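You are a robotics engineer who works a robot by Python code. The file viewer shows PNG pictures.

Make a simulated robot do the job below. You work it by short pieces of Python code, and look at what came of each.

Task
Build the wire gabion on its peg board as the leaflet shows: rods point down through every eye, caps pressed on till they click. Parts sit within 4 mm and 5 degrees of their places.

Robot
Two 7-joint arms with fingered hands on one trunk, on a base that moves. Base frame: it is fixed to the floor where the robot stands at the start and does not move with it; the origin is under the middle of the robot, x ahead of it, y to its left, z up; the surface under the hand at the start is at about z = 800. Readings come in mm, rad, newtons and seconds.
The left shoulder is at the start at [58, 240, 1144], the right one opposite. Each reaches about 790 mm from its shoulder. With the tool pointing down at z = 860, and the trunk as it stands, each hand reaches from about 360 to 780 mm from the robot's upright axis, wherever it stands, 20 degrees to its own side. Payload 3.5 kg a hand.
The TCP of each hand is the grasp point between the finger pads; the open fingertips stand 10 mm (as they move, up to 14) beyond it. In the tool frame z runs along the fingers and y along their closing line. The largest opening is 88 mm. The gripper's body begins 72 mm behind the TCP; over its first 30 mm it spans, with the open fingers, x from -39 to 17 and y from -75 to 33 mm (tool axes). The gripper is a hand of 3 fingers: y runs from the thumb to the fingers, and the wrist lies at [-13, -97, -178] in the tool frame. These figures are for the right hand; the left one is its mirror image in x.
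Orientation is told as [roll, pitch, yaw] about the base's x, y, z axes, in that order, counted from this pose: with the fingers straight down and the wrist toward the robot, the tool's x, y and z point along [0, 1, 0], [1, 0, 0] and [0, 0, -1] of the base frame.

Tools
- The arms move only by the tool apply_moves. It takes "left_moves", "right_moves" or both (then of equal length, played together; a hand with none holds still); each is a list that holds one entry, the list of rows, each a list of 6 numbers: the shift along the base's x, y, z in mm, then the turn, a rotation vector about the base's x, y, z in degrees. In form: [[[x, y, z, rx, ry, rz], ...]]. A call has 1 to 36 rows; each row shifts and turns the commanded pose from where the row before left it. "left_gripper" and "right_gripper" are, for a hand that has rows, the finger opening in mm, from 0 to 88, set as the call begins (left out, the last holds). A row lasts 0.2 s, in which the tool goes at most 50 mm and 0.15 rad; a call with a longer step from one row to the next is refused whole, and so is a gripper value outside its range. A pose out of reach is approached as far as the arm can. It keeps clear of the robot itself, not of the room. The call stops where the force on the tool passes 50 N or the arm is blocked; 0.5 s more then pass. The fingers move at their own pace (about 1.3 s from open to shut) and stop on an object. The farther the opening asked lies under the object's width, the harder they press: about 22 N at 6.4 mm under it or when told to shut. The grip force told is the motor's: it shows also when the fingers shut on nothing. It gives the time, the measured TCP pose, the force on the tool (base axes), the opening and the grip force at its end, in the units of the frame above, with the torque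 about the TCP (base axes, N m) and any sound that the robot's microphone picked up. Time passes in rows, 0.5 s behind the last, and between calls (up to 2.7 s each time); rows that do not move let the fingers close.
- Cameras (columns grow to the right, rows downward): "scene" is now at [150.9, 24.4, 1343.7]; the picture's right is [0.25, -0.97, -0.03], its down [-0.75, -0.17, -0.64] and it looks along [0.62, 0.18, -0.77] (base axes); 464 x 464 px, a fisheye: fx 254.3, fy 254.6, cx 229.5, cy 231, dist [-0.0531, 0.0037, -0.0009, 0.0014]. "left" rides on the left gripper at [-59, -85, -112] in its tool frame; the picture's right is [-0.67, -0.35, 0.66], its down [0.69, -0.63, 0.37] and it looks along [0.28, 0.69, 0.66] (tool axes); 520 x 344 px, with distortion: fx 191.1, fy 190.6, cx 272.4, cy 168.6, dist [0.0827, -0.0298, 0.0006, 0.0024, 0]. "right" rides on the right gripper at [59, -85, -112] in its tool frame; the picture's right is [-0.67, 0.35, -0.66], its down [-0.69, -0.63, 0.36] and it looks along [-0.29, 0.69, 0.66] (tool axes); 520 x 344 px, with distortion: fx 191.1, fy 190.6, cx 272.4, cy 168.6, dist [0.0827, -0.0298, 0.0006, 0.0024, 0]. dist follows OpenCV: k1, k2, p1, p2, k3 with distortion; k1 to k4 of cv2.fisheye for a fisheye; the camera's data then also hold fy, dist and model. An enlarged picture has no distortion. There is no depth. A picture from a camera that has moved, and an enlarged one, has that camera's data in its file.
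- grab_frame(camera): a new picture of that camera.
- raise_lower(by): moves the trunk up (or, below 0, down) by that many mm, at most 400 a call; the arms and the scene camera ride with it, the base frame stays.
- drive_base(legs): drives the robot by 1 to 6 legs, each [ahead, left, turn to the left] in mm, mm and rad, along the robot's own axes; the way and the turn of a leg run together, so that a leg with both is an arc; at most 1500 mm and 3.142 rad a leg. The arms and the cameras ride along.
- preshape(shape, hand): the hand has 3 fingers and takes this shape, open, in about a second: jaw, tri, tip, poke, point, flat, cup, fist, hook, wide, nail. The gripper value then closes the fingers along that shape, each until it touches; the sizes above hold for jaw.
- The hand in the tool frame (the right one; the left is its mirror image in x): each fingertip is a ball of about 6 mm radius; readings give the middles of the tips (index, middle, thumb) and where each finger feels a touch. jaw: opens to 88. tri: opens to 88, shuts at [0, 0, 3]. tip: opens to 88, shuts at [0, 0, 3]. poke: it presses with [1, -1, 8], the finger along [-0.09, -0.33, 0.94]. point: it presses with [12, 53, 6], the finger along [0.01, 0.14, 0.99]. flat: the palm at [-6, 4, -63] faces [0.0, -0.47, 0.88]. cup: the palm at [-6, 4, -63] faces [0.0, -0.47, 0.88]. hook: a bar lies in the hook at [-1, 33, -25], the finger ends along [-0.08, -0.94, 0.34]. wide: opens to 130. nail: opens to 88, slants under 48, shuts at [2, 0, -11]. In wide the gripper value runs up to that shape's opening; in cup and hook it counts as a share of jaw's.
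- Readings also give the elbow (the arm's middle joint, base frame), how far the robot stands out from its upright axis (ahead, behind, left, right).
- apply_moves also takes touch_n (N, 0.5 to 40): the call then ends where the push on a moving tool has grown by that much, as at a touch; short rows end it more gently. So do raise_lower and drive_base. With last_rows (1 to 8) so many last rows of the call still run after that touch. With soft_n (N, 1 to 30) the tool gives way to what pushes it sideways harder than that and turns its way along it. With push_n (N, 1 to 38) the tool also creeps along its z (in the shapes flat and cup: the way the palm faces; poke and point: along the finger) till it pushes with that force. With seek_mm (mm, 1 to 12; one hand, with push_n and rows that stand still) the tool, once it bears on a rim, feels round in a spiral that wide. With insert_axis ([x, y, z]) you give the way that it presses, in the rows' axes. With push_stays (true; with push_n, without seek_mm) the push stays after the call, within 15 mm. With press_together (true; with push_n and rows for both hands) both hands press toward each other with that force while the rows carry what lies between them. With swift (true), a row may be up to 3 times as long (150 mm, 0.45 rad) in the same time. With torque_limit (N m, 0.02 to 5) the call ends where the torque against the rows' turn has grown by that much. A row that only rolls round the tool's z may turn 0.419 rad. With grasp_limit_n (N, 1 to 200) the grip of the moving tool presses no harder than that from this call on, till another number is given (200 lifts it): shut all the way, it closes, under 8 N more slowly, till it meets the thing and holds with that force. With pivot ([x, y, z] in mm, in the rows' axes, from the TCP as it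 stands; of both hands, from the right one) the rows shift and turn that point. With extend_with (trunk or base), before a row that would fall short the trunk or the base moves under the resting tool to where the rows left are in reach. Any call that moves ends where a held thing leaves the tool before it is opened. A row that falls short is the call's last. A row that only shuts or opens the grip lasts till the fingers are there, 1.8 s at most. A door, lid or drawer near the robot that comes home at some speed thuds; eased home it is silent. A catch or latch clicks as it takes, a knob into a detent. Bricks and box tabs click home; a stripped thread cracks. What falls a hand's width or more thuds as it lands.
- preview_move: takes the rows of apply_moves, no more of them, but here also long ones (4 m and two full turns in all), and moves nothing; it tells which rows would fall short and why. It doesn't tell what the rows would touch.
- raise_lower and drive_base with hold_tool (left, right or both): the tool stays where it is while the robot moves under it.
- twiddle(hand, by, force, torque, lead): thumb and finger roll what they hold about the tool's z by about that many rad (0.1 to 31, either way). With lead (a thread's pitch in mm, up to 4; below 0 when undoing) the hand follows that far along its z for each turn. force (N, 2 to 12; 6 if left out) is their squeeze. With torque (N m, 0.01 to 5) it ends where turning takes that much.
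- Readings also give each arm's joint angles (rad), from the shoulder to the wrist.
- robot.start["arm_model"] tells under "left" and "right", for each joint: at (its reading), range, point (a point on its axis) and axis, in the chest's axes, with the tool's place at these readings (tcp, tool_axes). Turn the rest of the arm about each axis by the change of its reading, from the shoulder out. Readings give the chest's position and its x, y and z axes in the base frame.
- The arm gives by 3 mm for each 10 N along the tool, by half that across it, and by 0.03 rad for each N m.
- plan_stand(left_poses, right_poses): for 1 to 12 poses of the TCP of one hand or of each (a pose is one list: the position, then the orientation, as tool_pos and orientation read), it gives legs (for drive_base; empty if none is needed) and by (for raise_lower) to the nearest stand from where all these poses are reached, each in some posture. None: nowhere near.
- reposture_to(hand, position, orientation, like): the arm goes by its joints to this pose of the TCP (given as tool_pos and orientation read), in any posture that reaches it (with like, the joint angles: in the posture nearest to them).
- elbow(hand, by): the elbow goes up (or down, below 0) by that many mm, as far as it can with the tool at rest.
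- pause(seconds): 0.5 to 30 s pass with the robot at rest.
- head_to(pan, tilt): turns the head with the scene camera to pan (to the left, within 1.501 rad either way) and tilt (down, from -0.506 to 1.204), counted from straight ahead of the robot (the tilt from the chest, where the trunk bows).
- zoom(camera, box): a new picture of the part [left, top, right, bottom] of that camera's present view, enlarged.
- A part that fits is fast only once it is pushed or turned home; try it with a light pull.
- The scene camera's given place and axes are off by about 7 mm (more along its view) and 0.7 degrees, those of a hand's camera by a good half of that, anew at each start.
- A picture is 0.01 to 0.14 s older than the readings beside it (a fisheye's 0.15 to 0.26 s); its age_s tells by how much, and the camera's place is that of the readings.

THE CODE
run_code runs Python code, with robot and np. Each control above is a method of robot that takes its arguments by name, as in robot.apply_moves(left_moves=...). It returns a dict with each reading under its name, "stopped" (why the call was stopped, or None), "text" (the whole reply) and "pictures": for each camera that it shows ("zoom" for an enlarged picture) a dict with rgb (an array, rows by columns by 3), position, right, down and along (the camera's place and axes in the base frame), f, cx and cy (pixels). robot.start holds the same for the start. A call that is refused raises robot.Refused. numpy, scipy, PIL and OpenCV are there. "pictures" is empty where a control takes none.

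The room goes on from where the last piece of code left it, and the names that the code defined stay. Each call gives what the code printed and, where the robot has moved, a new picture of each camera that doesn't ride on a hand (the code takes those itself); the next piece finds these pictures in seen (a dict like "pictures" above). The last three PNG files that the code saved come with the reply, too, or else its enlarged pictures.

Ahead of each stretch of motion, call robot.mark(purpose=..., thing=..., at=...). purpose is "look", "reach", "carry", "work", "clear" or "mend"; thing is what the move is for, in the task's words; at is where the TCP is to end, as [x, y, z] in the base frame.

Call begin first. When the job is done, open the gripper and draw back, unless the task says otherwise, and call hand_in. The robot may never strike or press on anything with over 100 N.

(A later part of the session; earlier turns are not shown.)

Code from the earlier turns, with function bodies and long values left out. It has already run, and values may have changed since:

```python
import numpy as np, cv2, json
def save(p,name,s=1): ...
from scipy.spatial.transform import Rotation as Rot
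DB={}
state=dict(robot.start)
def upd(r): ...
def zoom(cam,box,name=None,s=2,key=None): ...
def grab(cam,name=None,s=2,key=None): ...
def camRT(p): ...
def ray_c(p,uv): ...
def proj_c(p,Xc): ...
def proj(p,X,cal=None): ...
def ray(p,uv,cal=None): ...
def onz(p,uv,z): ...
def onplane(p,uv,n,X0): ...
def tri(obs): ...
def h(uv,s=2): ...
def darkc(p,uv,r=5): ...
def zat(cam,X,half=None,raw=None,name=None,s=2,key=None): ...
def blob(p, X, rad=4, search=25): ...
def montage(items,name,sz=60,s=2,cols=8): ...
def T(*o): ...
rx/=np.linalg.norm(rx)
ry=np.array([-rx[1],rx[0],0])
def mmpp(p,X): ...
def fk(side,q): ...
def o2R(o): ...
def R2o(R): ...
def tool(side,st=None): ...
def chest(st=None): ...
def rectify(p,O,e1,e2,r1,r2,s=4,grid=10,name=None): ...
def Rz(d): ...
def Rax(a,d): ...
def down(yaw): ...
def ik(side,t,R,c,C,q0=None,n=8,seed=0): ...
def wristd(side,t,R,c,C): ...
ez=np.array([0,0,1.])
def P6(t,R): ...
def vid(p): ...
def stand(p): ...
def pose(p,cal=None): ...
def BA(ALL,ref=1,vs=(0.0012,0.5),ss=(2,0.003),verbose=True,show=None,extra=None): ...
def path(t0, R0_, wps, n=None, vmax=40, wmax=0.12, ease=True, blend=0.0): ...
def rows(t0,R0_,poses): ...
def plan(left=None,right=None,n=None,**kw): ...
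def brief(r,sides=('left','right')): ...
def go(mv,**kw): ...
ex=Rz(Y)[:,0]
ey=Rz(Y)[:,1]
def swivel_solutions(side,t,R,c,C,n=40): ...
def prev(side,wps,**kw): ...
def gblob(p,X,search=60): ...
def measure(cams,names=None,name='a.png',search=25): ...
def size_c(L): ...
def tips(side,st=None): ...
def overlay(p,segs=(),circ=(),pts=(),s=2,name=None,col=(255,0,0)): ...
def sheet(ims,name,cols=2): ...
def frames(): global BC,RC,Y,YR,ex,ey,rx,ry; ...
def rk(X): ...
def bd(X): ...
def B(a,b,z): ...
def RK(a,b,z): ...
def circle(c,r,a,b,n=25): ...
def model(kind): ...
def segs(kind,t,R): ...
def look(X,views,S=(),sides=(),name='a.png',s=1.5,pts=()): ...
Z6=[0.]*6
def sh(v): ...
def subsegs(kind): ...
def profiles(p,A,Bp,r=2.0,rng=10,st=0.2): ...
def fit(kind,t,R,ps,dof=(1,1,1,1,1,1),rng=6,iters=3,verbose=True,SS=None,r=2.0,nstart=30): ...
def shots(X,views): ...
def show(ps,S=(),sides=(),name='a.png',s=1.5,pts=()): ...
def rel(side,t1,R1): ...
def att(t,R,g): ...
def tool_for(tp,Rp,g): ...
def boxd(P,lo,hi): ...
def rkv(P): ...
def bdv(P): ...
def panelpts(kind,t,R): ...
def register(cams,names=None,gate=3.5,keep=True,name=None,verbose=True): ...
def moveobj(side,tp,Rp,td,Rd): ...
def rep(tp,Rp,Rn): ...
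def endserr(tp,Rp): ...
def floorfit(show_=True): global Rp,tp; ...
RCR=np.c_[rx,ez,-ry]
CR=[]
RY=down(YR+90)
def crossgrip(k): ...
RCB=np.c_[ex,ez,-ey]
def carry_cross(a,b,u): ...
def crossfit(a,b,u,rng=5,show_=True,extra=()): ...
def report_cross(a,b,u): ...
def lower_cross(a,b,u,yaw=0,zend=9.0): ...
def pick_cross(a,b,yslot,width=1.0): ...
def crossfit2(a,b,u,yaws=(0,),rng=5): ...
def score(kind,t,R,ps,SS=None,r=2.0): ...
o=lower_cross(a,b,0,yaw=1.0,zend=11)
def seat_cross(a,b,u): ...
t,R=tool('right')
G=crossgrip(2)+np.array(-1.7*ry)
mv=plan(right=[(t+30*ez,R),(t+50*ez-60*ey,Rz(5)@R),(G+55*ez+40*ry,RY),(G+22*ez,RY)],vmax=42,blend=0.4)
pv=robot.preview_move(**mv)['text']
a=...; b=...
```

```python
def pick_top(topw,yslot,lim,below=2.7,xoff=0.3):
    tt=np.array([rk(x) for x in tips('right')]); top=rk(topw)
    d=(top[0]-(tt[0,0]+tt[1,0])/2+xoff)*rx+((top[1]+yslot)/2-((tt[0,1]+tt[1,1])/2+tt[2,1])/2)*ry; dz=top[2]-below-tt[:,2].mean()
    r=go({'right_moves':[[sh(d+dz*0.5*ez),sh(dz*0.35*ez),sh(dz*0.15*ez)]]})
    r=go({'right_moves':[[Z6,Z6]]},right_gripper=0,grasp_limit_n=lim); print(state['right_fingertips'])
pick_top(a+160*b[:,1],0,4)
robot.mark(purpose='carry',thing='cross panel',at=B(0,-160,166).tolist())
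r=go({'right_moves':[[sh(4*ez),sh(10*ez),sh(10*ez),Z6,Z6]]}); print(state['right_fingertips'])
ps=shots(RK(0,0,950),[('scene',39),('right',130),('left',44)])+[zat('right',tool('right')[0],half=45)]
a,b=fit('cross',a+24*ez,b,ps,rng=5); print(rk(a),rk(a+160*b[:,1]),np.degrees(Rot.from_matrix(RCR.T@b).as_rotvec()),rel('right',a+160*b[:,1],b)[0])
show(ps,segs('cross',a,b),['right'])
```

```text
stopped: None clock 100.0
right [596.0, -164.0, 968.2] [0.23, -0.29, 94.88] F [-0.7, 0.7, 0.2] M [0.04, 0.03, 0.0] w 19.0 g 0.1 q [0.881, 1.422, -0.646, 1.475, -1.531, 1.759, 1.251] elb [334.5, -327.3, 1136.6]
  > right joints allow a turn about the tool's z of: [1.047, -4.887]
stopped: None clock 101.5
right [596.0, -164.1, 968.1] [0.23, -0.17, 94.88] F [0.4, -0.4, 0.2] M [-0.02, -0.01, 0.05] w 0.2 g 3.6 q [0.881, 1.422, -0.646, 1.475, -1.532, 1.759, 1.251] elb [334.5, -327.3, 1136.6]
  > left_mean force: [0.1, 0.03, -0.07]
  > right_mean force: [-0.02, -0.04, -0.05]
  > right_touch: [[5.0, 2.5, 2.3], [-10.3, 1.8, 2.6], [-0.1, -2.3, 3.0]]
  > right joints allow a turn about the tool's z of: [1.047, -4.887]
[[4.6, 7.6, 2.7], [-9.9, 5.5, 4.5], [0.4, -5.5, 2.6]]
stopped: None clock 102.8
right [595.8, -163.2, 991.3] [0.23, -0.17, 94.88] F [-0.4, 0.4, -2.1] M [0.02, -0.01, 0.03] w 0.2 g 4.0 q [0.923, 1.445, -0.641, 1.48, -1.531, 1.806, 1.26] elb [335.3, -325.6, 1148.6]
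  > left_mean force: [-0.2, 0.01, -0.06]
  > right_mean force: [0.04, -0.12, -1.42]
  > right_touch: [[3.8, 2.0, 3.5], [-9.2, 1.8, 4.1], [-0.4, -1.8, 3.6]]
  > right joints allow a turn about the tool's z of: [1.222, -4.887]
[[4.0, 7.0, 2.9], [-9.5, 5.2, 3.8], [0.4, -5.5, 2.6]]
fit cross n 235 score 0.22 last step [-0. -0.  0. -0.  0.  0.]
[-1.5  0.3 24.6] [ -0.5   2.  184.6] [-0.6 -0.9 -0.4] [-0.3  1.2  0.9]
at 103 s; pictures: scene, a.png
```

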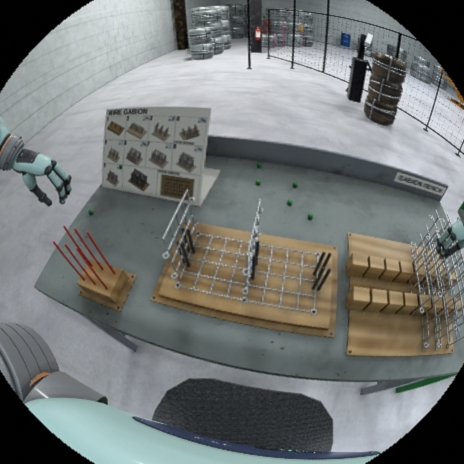

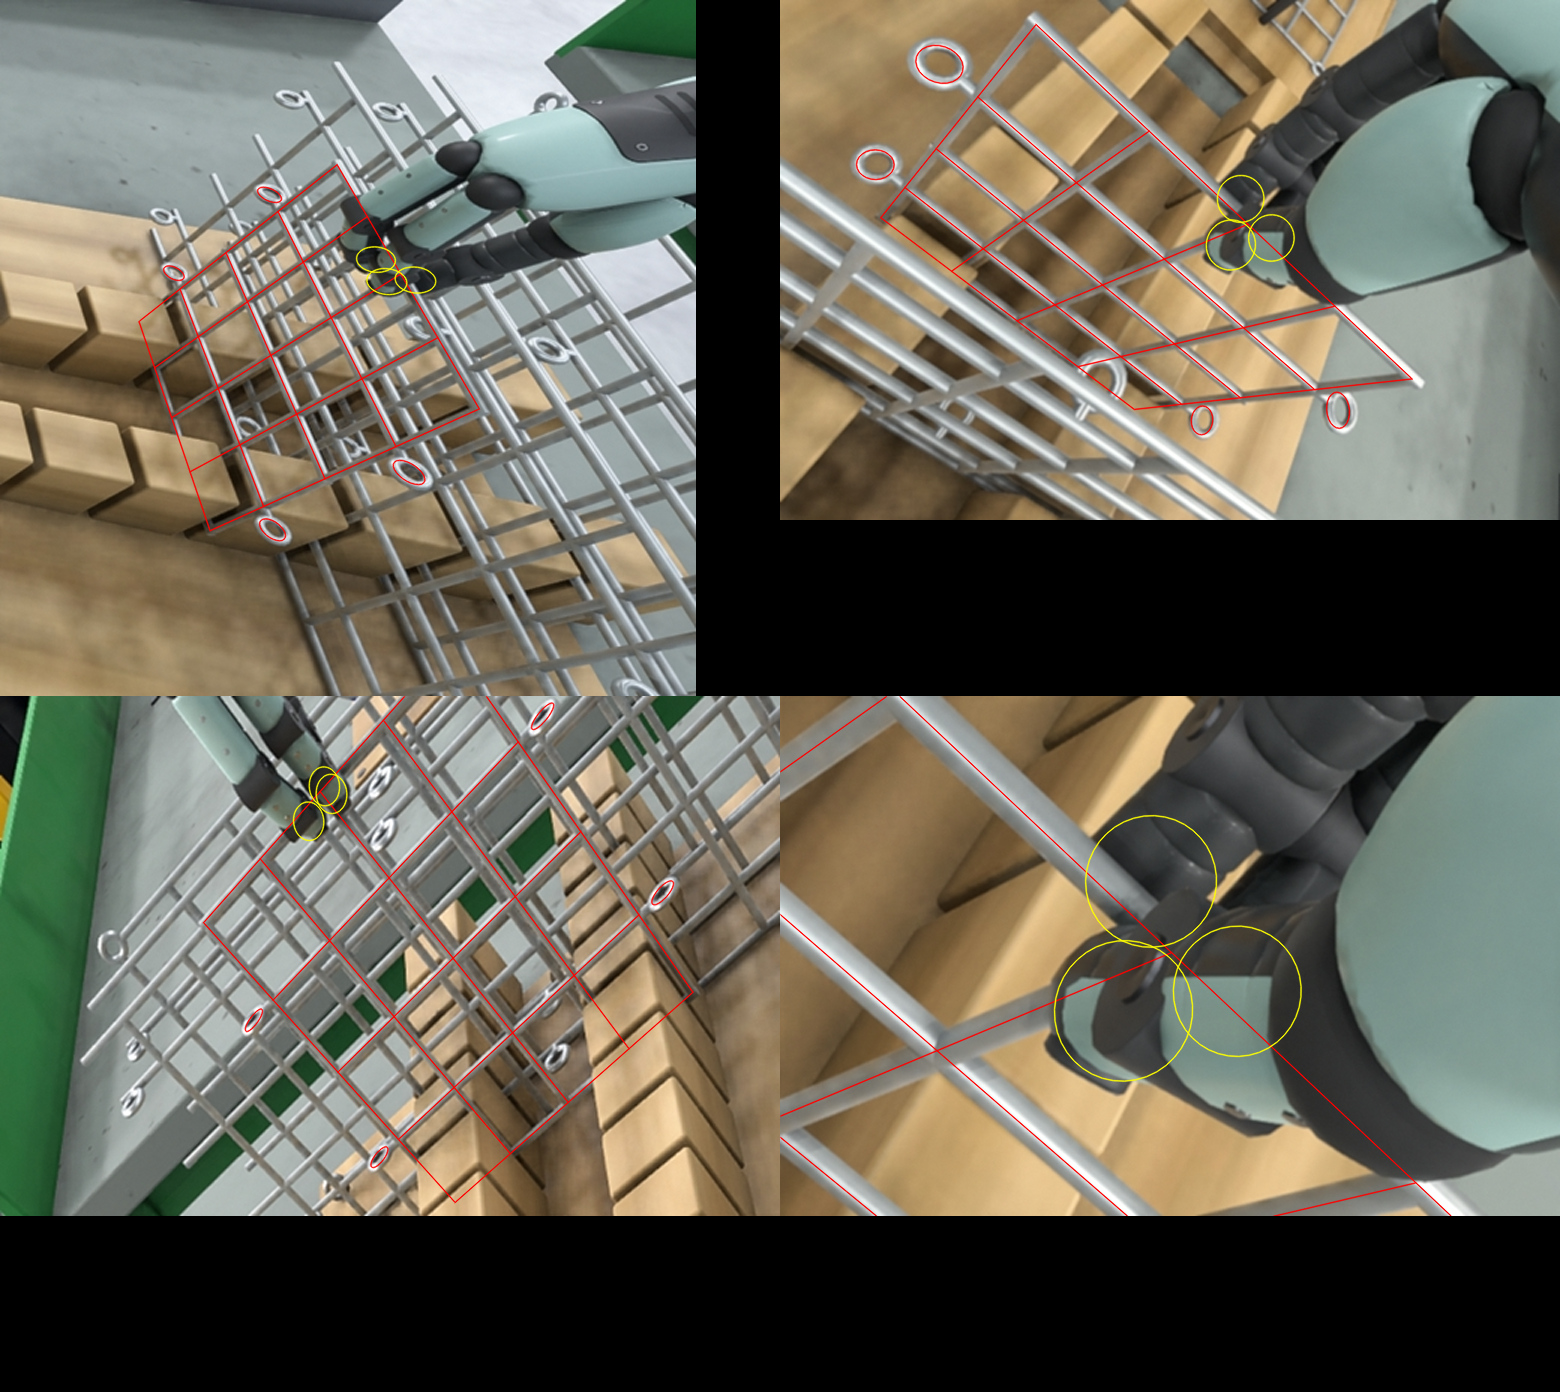

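```python
r=go({'right_moves':[[Z6,Z6,Z6]]},grasp_limit_n=7); print(state['right_fingertips'])
ps=shots(RK(0,0,950),[('scene',39),('right',130),('left',44)])+[zat('right',tool('right')[0],half=45)]
a,b=fit('cross',a,b,ps,rng=5); print(rk(a),rk(a+160*b[:,1]),np.degrees(Rot.from_matrix(RCR.T@b).as_rotvec()),rel('right',a+160*b[:,1],b)[0])
show([zat('left',tool('right')[0],half=15),zat('scene',tool('right')[0],half=12),ps[3]],[],['right'])
```

```text
stopped: None clock 103.4
right [595.7, -163.2, 991.3] [0.23, -0.17, 94.88] F [0.1, 0.9, -1.9] M [0.01, 0.03, 0.01] w 0.2 g 7.1 q [0.923, 1.445, -0.641, 1.48, -1.531, 1.806, 1.26] elb [335.3, -325.6, 1148.6]
  > left_mean force: [0.23, -0.23, 0.1]
  > right_mean force: [-0.22, -0.03, -1.31]
  > right_touch: [[5.0, 1.9, 2.5], [-9.2, 1.6, 2.8], [0.2, -1.9, 2.8]]
  > right joints allow a turn about the tool's z of: [1.222, -4.887]
[[4.6, 6.1, 2.8], [-9.0, 5.2, 2.6], [0.4, -5.5, 2.6]]
fit cross n 235 score 0.218 last step [ 0. -0. -0. -0. -0.  0.]
[-1.5  0.4 25.5] [ -0.4   1.5 185.5] [-0.4 -0.9 -0.4] [-0.5  0.8 -0.1]
at 103 s; pictures: scene, a.png
```

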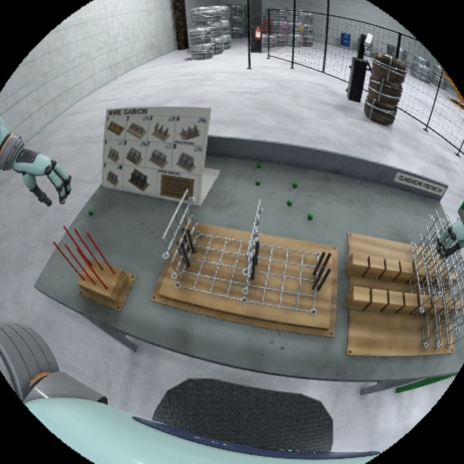

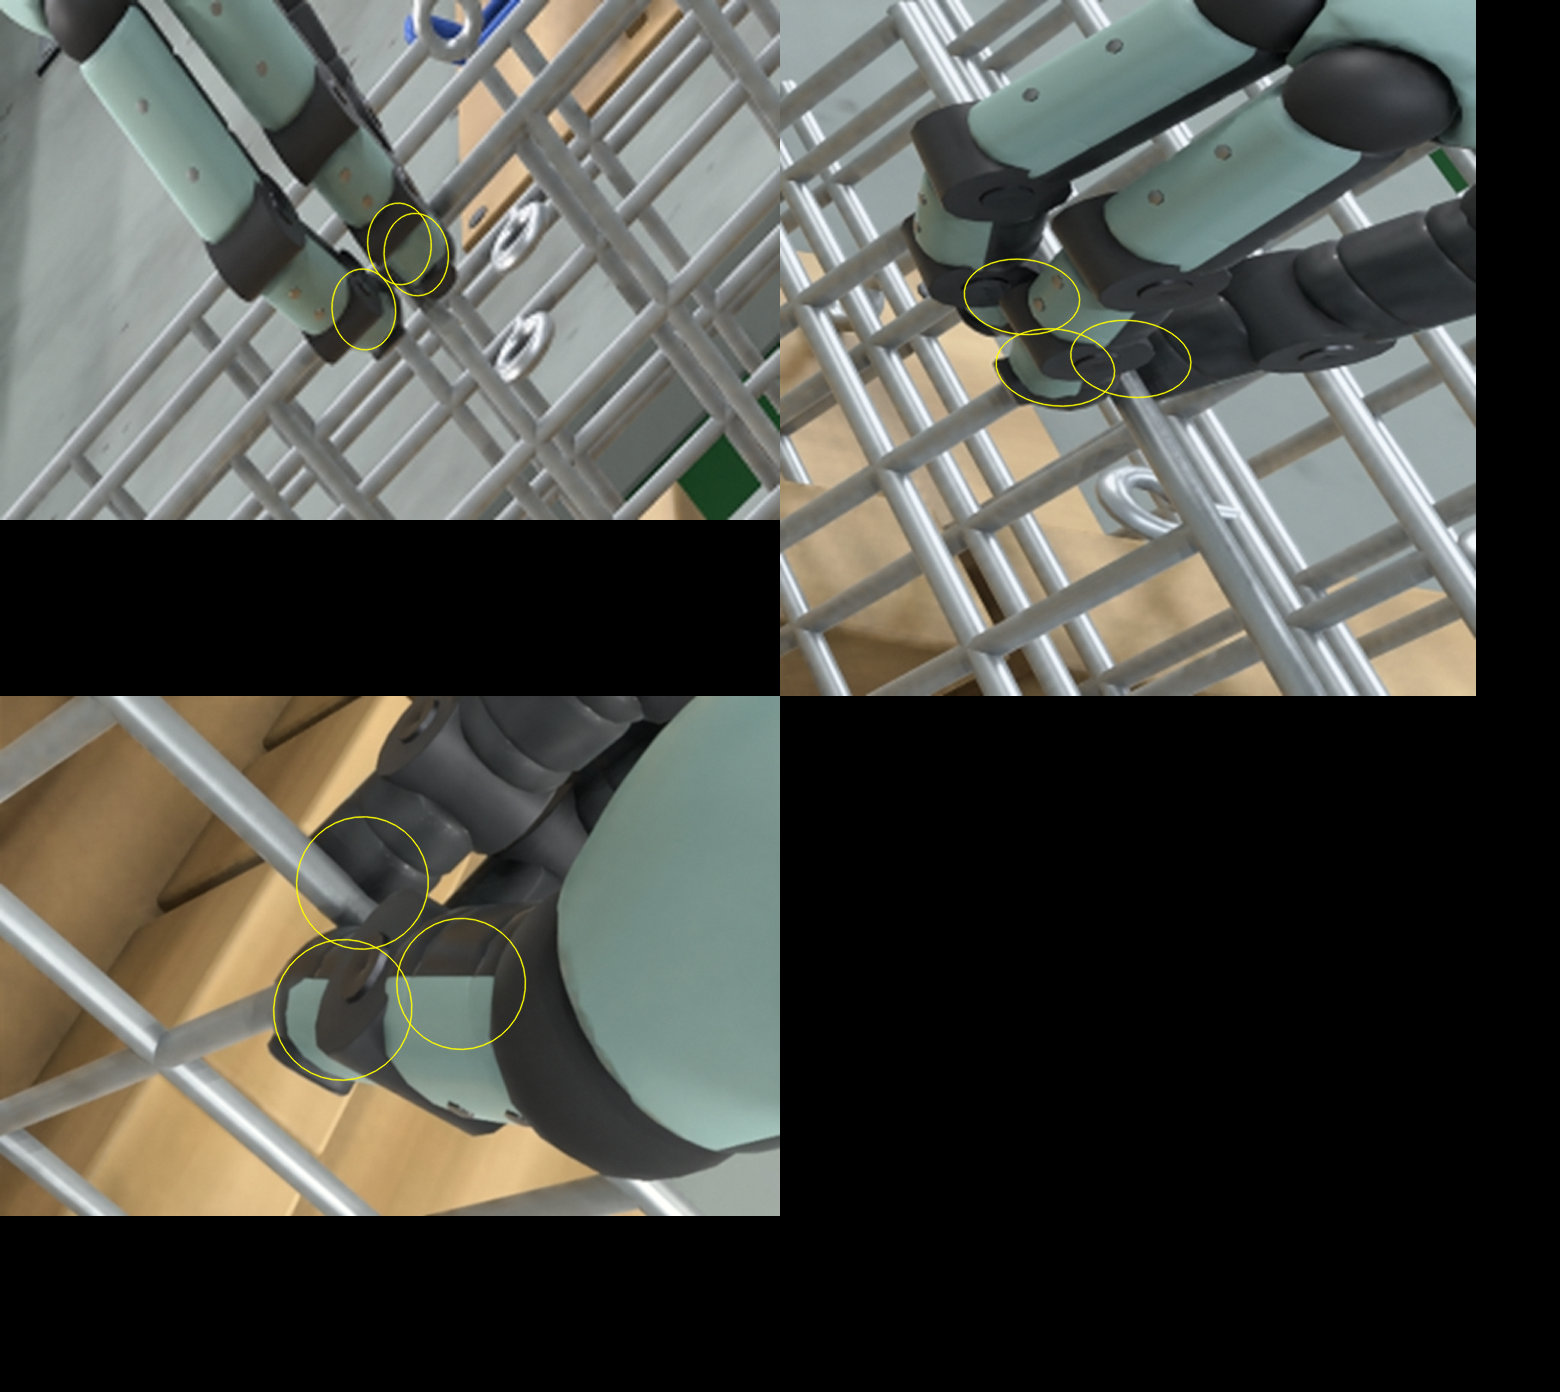

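```python
o=carry_cross(a,b,-160)
if o is not None: a,b,ps=crossfit2(*o,-160,yaws=(-8,0,8),rng=6); print(rel('right',a+160*b[:,1],b)[0])
```

```text
every row is in reach
stopped: None clock 107.1
right [561.2, 114.3, 1085.7] [0.17, -0.17, 95.91] F [-0.6, -0.1, -1.2] M [-0.02, 0.02, 0.0] w 0.2 g 7.3 q [1.372, 0.963, -0.691, 1.778, -1.782, 1.717, 2.155] elb [454.8, -207.0, 1144.5]
  > right_touch: [[6.1, 1.4, 2.8], [-9.7, 1.7, 3.1], [-0.9, -1.7, 2.3]]
  > right joints allow a turn about the tool's z of: [0.698, -5.411]
score 0.202
bottom [  2.2  -1.3 104.9] top [  0.1  -0.1 264.9] rot [-0.36, -6.32, 0.78]
[-0.8 -0.6  1.3]
at 107 s; pictures: scene, a.png
```

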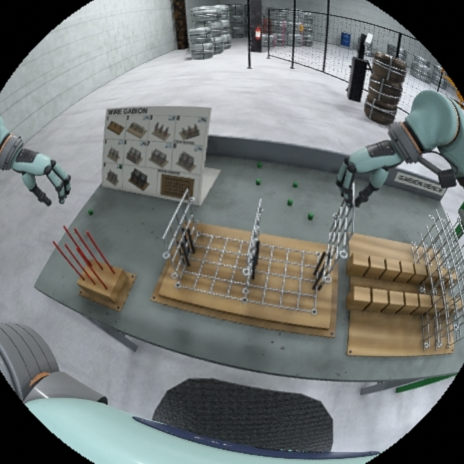

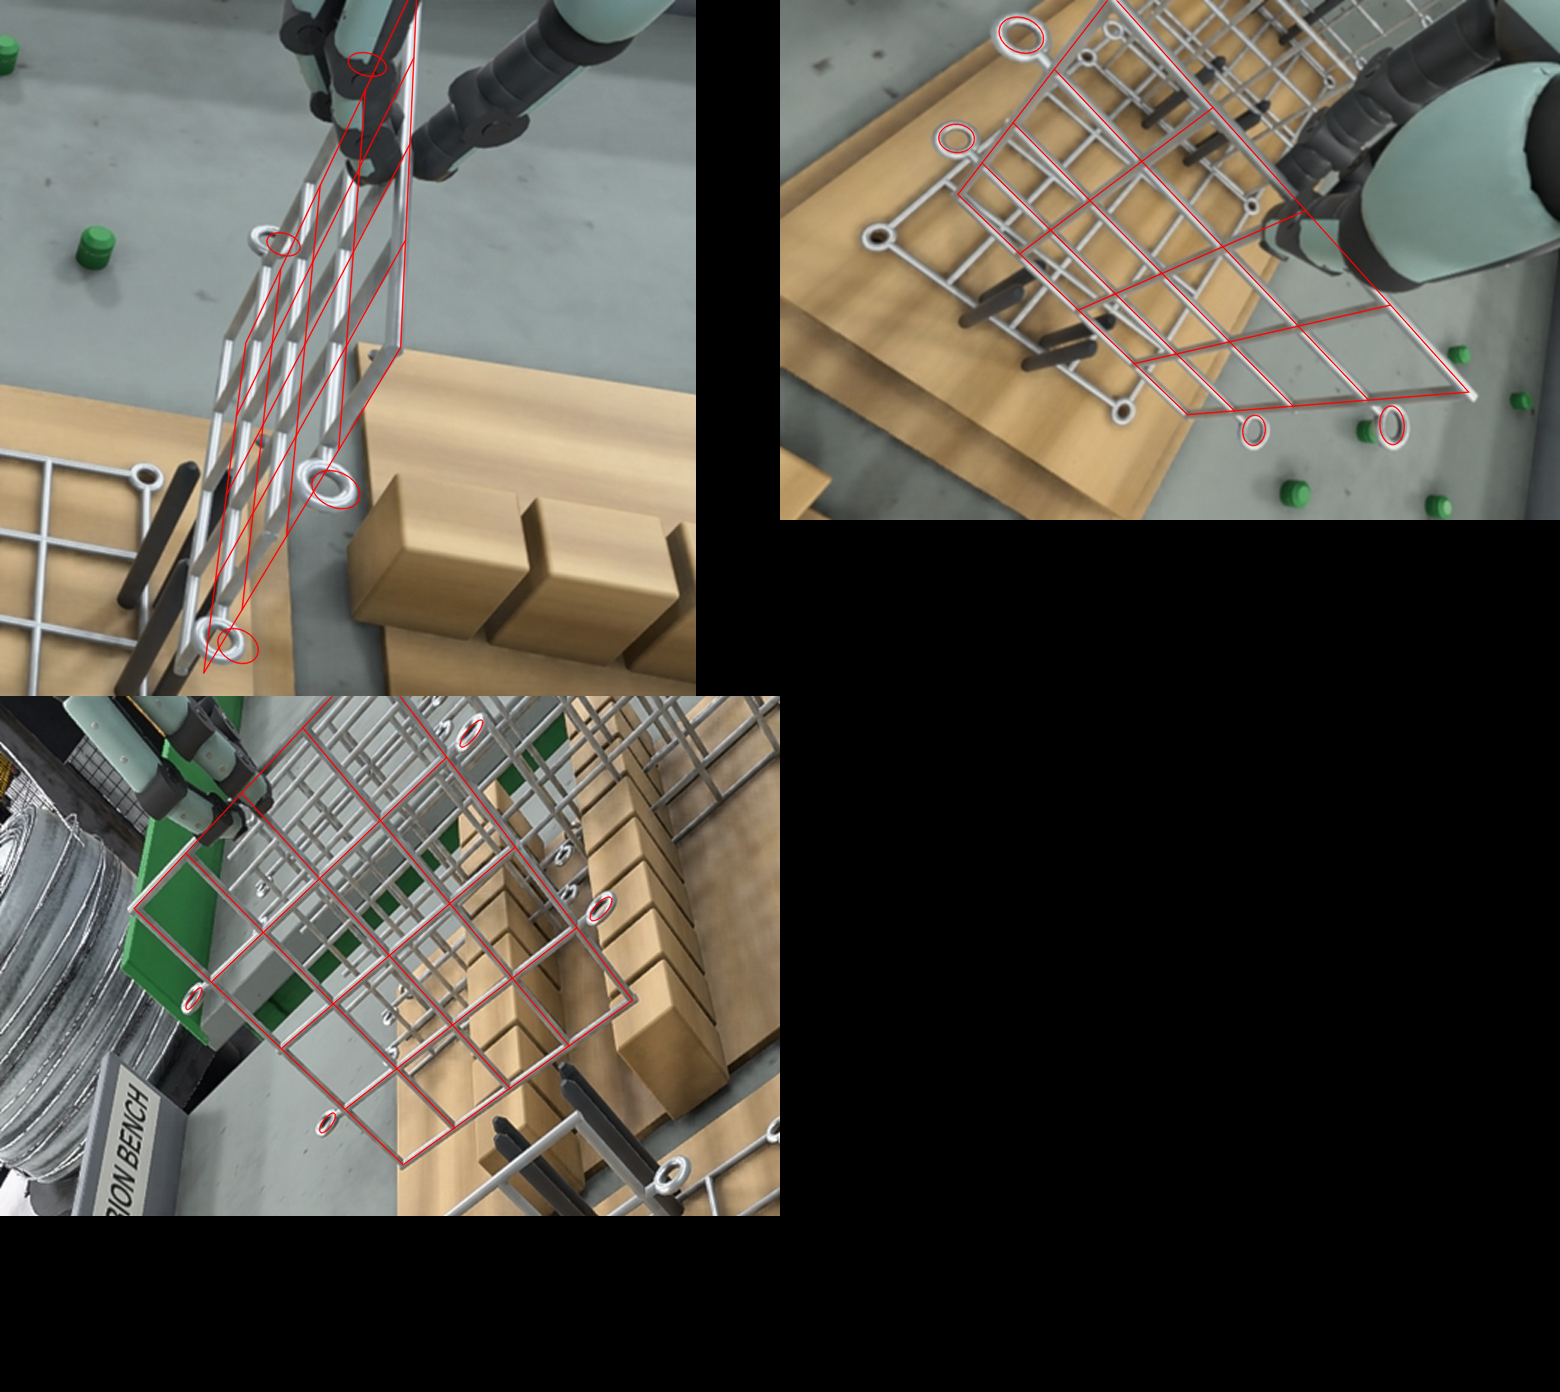

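```python
t,R=tool('right'); top=a+160*b[:,1]
tN=B(0,-160,262.5)+Rz(6.3)@(t-top)
mv=plan(right=[(tN,Rz(6.3)@R)],n=4); mv['right_moves'][0]+=[Z6]*5
r=go(mv)
a,b,ps=crossfit2(B(0,-160,102.5),RCB,-160,yaws=(0,),rng=6)
for p in ps: report_cross(*fit('cross',a,b,[p],rng=3,verbose=False,nstart=10),-160)
```

```text
stopped: None clock 108.9
right [561.0, 113.6, 1081.9] [0.17, -0.06, 102.22] F [0.6, 1.0, -0.2] M [-0.02, 0.01, 0.01] w 0.2 g 7.1 q [1.388, 0.949, -0.719, 1.733, -1.744, 1.756, 2.012] elb [451.1, -204.8, 1146.4]
  > left_mean force: [0.22, -0.44, -0.22]
  > right_mean force: [-0.01, -0.06, -1.25]
  > right_touch: [[5.4, 1.8, 3.2], [-10.4, 0.9, 2.6], [-1.2, -2.6, 3.2]]
  > right joints allow a turn about the tool's z of: [1.047, -5.411]
score 0.279
bottom [  2.5  -0.  101.6] top [  0.8  -0.  261.6] rot [0.02, 0.22, 0.64]
bottom [  0.7   0.6 101.8] top [  0.2   0.5 261.8] rot [0.02, 0.26, 0.18]
bottom [  3.1   0.4 100.3] top [  1.2  -0.1 260.3] rot [0.19, 0.21, 0.68]
bottom [  2.7  -0.7 101.4] top [  0.7  -0.8 261.4] rot [0.06, 0.38, 0.72]
at 109 s; pictures: scene, a.png
```

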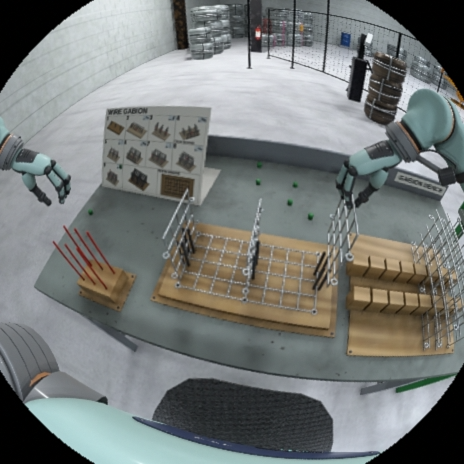

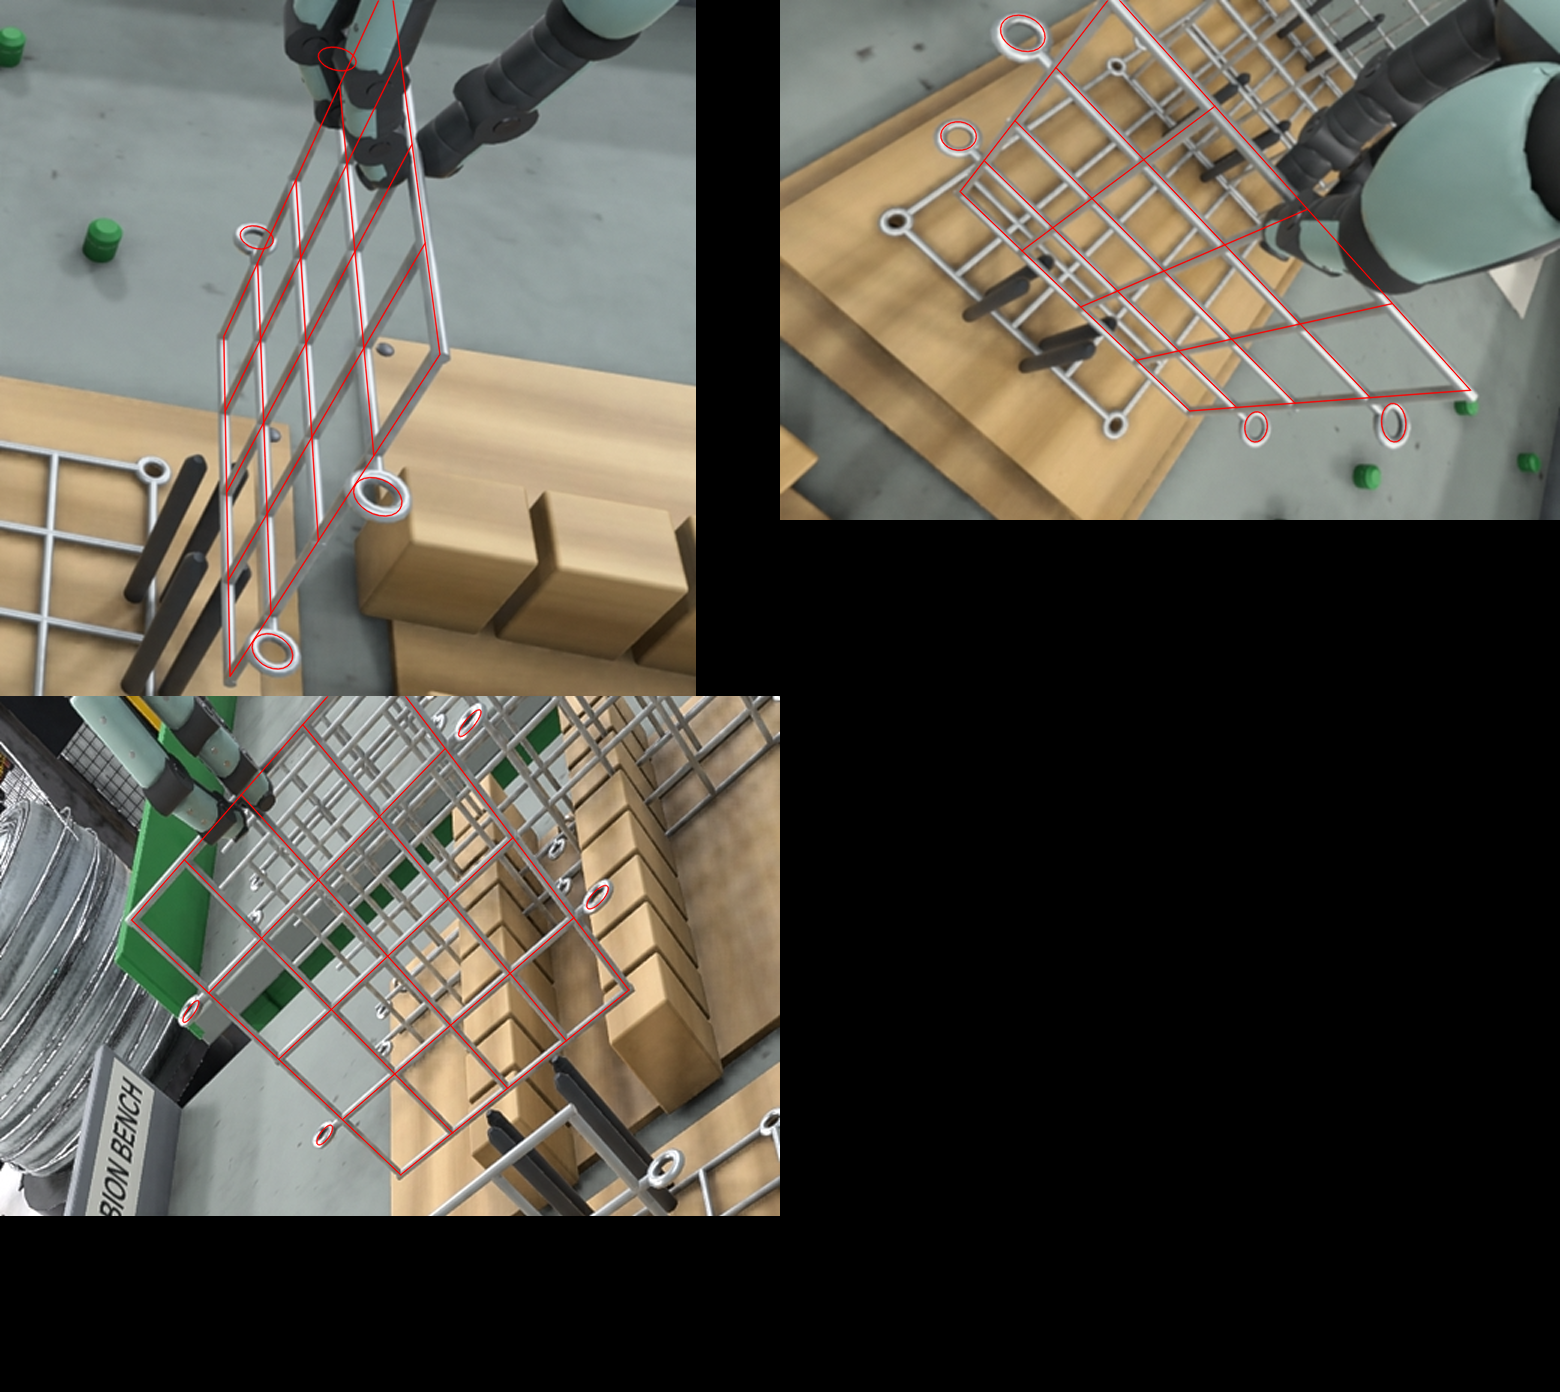

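```python
o=lower_cross(a,b,-160,yaw=-0.2,zend=10)
if o is not None:
    a,b,ps=crossfit(o,RCB,-160,rng=4,show_=False)
    if abs(bd(a)[0])<4 and bd(a)[2]<14:
        seat_cross(a,b,-160); a,b,ps=crossfit(B(0,-160,7),RCB,-160,rng=3)
```

```text
every row is in reach
stopped: None clock 113.2
right [558.8, 113.8, 991.7] [0.17, -0.06, 102.22] F [0.2, -0.4, -2.0] M [-0.02, 0.01, -0.01] w 0.2 g 7.4 q [1.201, 0.929, -0.768, 1.799, -1.81, 1.595, 2.009] elb [441.8, -218.7, 1092.9]
  > right_touch: [[6.2, 2.3, 3.0], [-10.0, 0.9, 3.4], [-0.9, -1.9, 3.1]]
  > right joints allow a turn about the tool's z of: [1.047, -5.585]
fit cross n 225 score 0.23 last step [-0.  0. -0.  0. -0. -0.]
bottom [-0.7  0.3 10.4] top [ -1.7  -0.1 170.4] rot [0.16, 0.12, 0.36]
stopped: None clock 114.2
right [561.0, 113.2, 987.2] [0.23, -0.06, 101.64] F [-0.8, -0.1, 0.0] M [-0.03, -0.06, 0.03] w 0.2 g 7.2 q [1.194, 0.927, -0.771, 1.798, -1.815, 1.588, 2.016] elb [442.5, -213.9, 1093.3]
  > right_touch: [[5.8, 1.4, 3.3], [-10.1, 1.0, 3.1], [-0.4, -2.2, 3.5]]
  > right joints allow a turn about the tool's z of: [1.047, -5.585]
fit cross n 225 score 0.236 last step [ 0.  0. -0. -0.  0. -0.]
bottom [-0.4 -0.3  7. ] top [ -0.8  -0.1 167. ] rot [-0.05, -0.16, 0.13]
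at 114 s; pictures: scene, a.png
```

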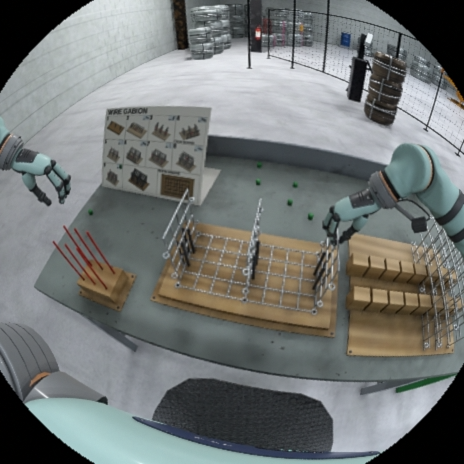

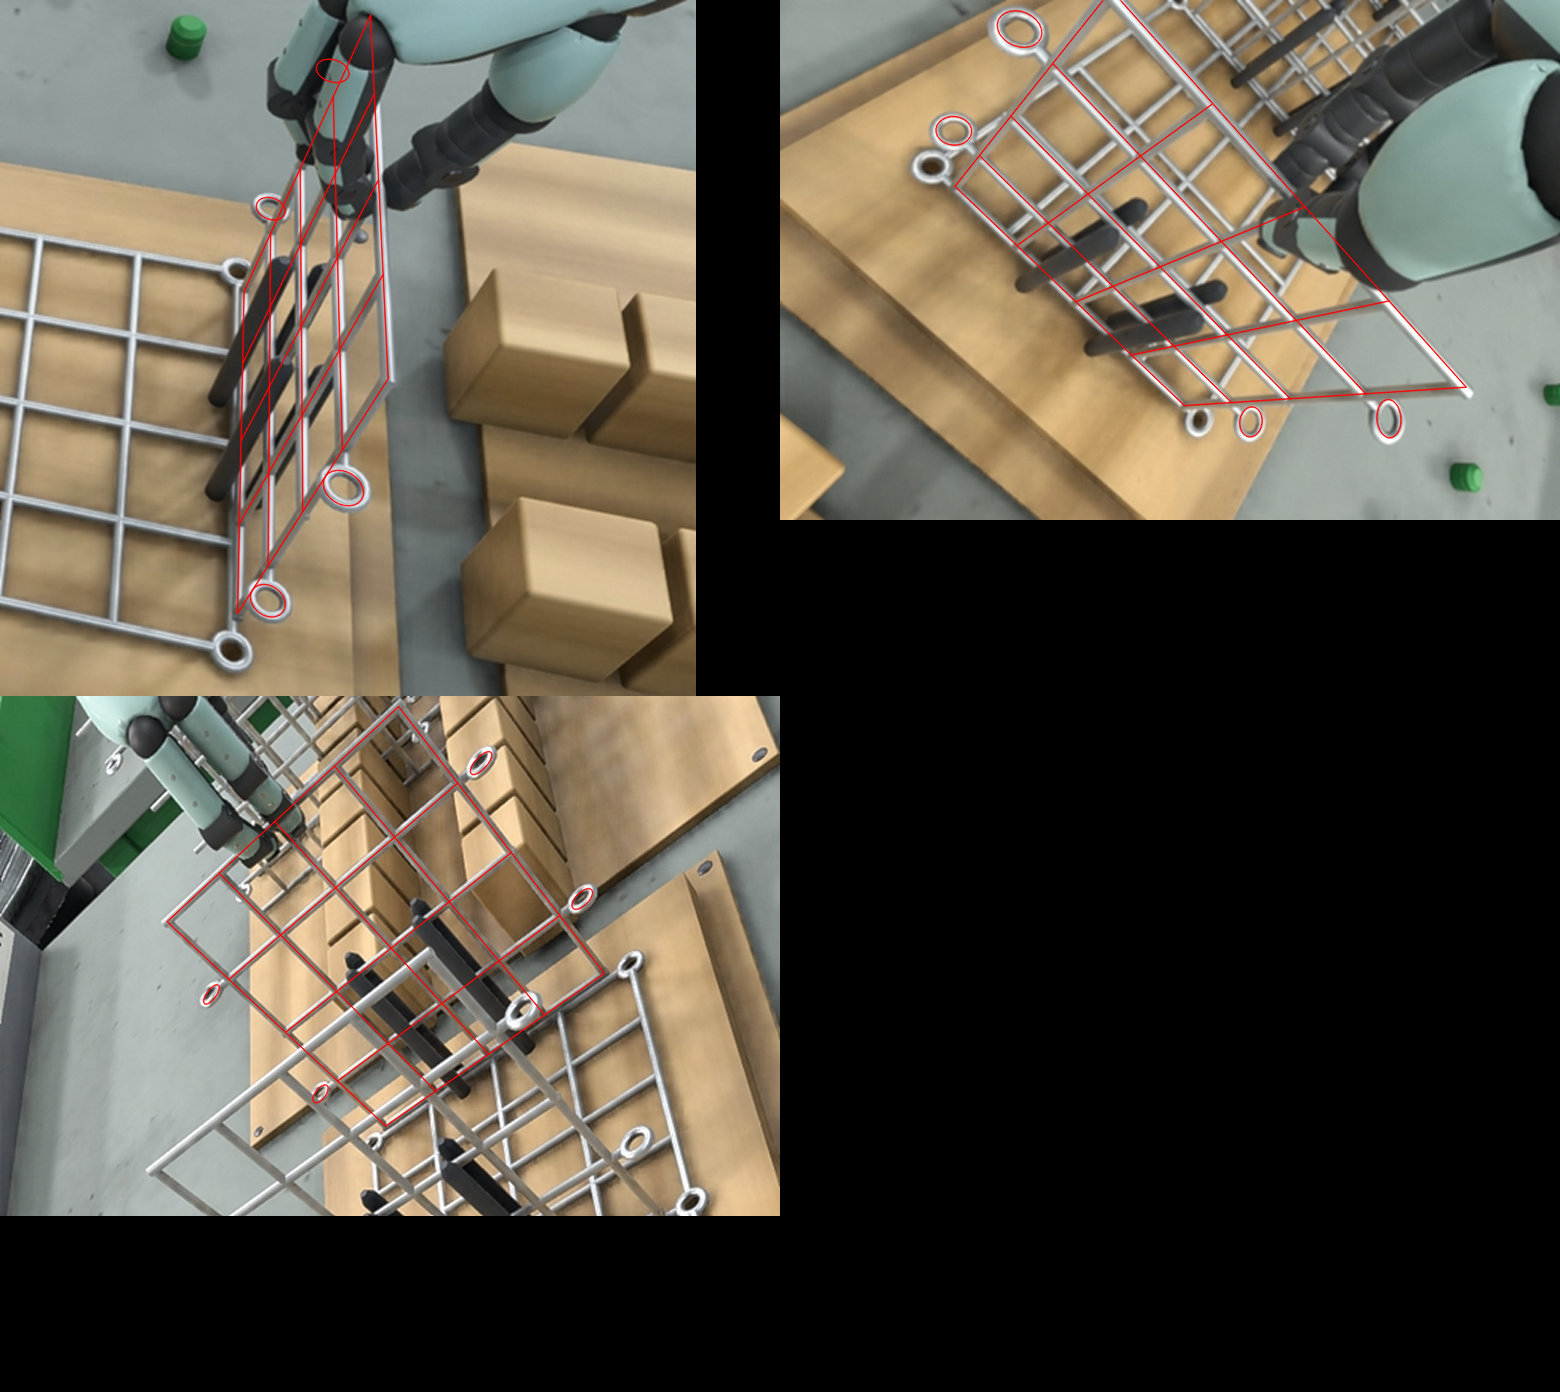

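```python
XR=(a,b)
RWR=np.c_[-rx,ez,ry]
ps=shots(RK(0,-75,890),[('scene',70),('left',60)])+[DB['s0r'],DB['r0r2'],DB['s0r2']]
WA=[]
for y in(-50,-100):
    w=fit('wall',RK(0,y,808),RWR@Rax([1,0,0],1),ps,rng=2); WA.append(w); print(rk(w[0]),rk(w[0]+168*w[1][:,1]),np.degrees(Rot.from_matrix(RWR.T@w[1]).as_rotvec()))
show(ps[:4],segs('wall',*WA[0]))
t,R=tool('right'); RW=down(YR-90)
G=WA[0][0]+168*WA[0][1][:,1]+RW@np.array([2,0,0])+2.0*ez
w0=t+R@[-13,-97,0]; w1=G+RW@[-13,-97,0]; wps=[(t+30*ez,R)]
for f in(0.15,0.35,0.5,0.65,0.85):
    Rk=down(101.6+f*(YR+270-101.6)); w=w0+(w1-w0)*f; w[2]=0; p_=w-Rk@[-13,-97,0]; p_[2]=1045; wps.append((p_,Rk))
wps+=[(G+50*ez,RW),(G+24*ez,RW)]
mvW=plan(right=wps,vmax=42,wmax=0.135,blend=0.5); print(len(mvW['right_moves'][0]),robot.preview_move(**mvW)['text'])
```

```text
fit wall n 645 score 0.187 last step [ 0.  0.  0. -0.  0.  0.]
[ -0. -50.   3.] [ -0.4 -46.4 171. ] [ 1.2 -0.  -0.1]
fit wall n 654 score 0.165 last step [ 0.  0. -0. -0.  0. -0.]
[ -0.3 -99.7   3.2] [ -0.6 -96.  171.1] [ 1.2  0.  -0.1]
25 every row is in reach
right fingertips at the last pose, as now bent (base frame): [[607.0, -214.0, 999.0], [592.0, -214.0, 999.0], [600.0, -201.0, 999.0]]
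at 114 s; pictures: scene, a.png
```

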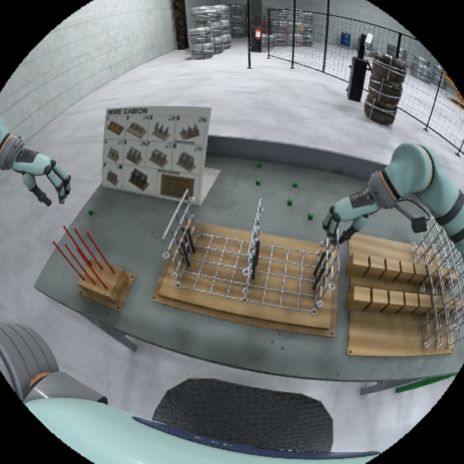

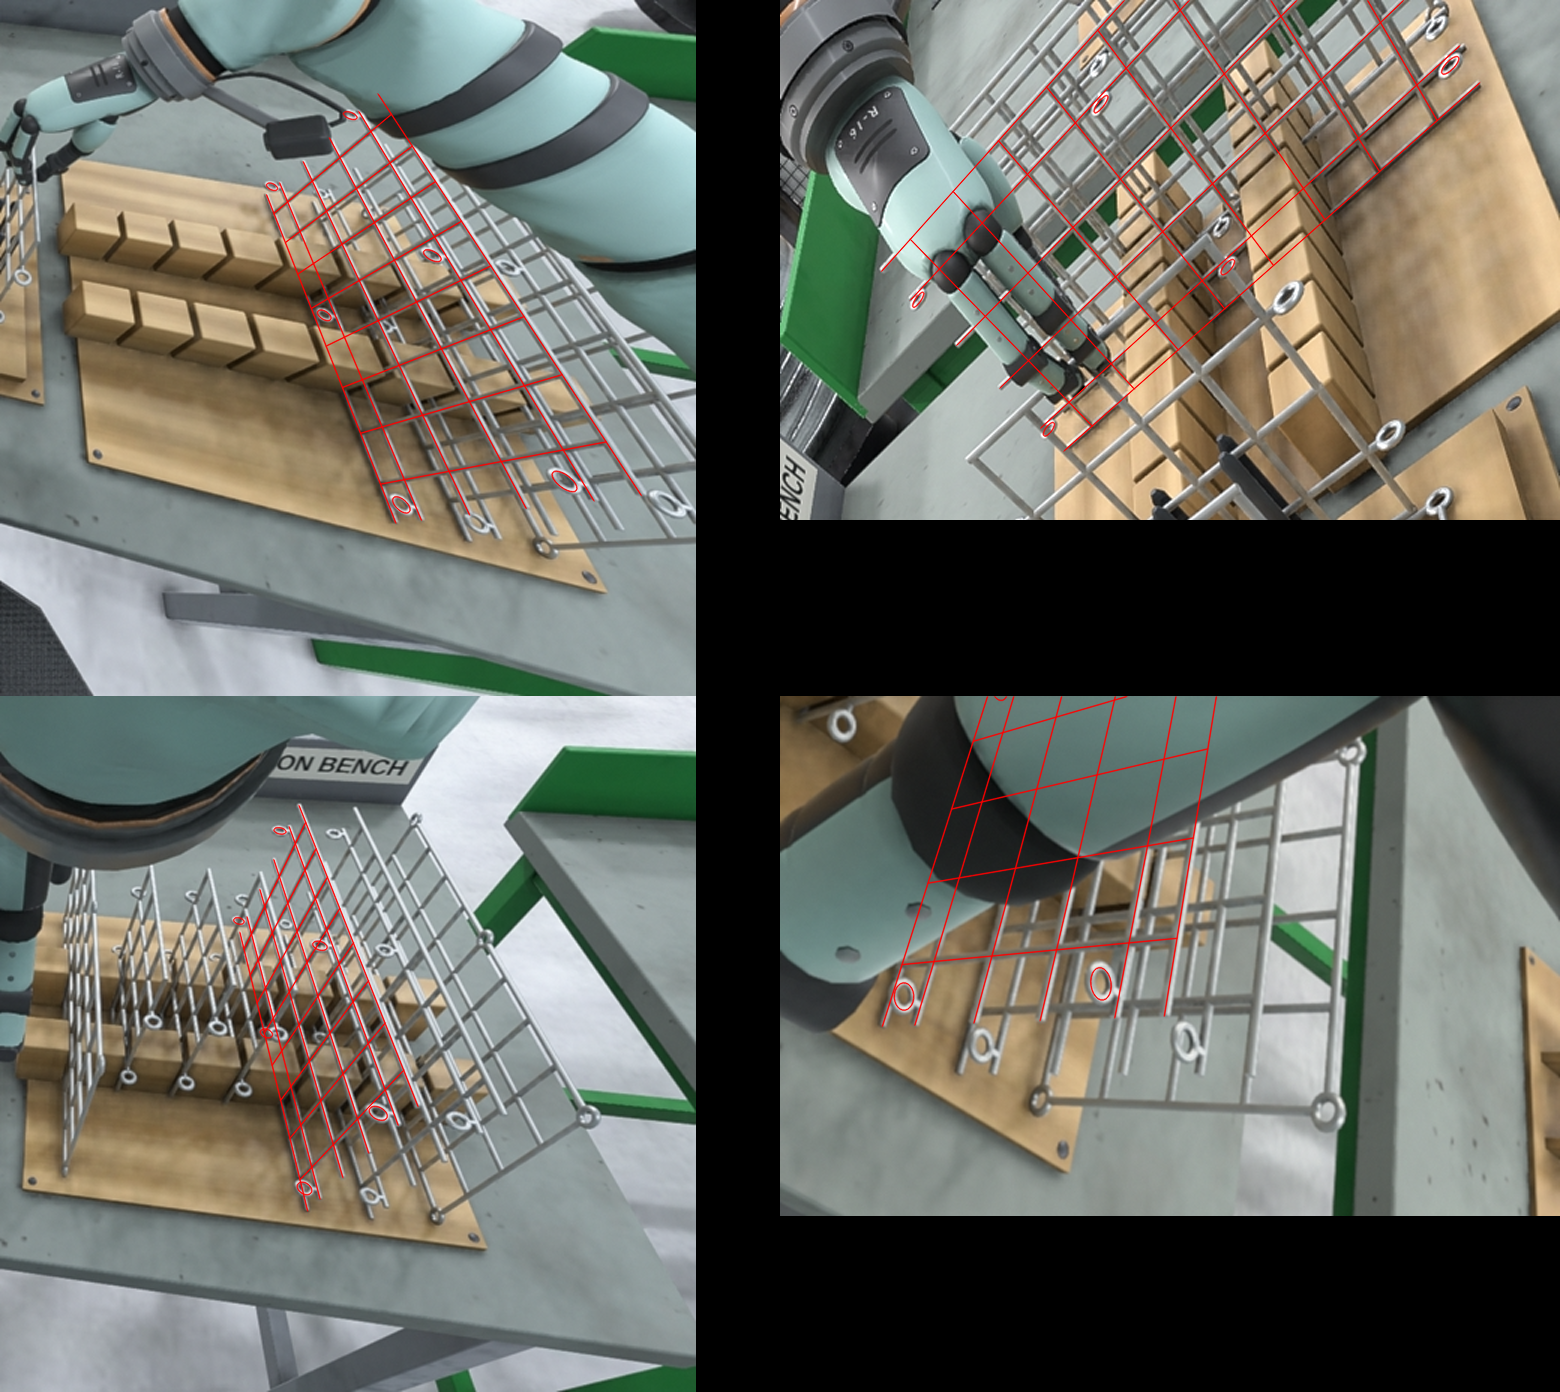

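```python
robot.mark(purpose='clear',thing='cross panel',at=(tool('right')[0]+30*ez).tolist())
r=go({'right_moves':[[Z6,Z6]]},right_gripper=20)
robot.mark(purpose='reach',thing='back wall',at=G.tolist())
rw=mvW['right_moves'][0]
r=go({'right_moves':[rw[:13]]})
if not r['stopped'] and state['right_elbow'][2]>1090:
    r=go({'right_moves':[rw[13:]]})
    a,b,ps=crossfit(*XR,-160,rng=3,show_=False); XR=(a,b)
    ps2=shots(RK(0,-50,930),[('scene',50),('right',170),('left',44)])
    w=fit('wall',*WA[0],ps2,rng=2); print(rk(w[0]),rk(w[0]+168*w[1][:,1])); print([rk(x) for x in tips('right')])
    show(ps2,segs('wall',*w),['right'])
```

```text
stopped: None clock 115.8
right [561.3, 113.7, 986.7] [0.23, -0.06, 101.64] F [0.5, -0.6, 0.0] M [0.01, -0.01, 0.0] w 20.9 g 0.0 q [1.194, 0.925, -0.771, 1.796, -1.817, 1.588, 2.016] elb [443.9, -212.1, 1092.8]
  > left_mean force: [0.18, 0.05, -0.09]
  > right_mean force: [-0.01, -0.04, 0.26]
  > right joints allow a turn about the tool's z of: [1.047, -5.585]
stopped: None clock 119.5
right [496.1, -79.9, 1044.1] [-0.34, -0.17, -167.76] F [0.0, -0.1, -1.0] M [0.0, -0.02, 0.03] w 20.9 g 0.0 q [1.712, 1.335, -1.407, 1.843, -1.927, 2.595, -0.241] elb [396.3, -266.4, 1239.6]
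  > right joints allow a turn about the tool's z of: [2.618, -2.094]
stopped: None clock 122.4
right [600.9, -208.8, 1002.8] [-0.17, -0.23, -84.8] F [-0.3, 0.4, 0.0] M [-0.01, 0.02, -0.02] w 20.9 g 0.1 q [1.993, 1.452, -1.976, 1.876, -2.429, 2.016, -1.496] elb [363.9, -281.6, 1272.6]
  > right joints allow a turn about the tool's z of: [4.363, -1.571]
fit cross n 150 score 0.28 last step [ 0.  0. -0. -0.  0. -0.]
bottom [-0.7 -0.2  7.1] top [ -1.2  -0.4 167.1] rot [0.07, -0.1, 0.2]
fit wall n 451 score 0.185 last step [-0.  0.  0.  0.  0. -0.]
[  0.4 -51.3   2. ] [ -0.5 -47.9 170. ]
[array([  4.9, -61.4, 194.8]), array([ -9.1, -61.1, 194.6]), array([ -0.1, -28. , 195.1])]
at 122 s; pictures: scene, a.png
```

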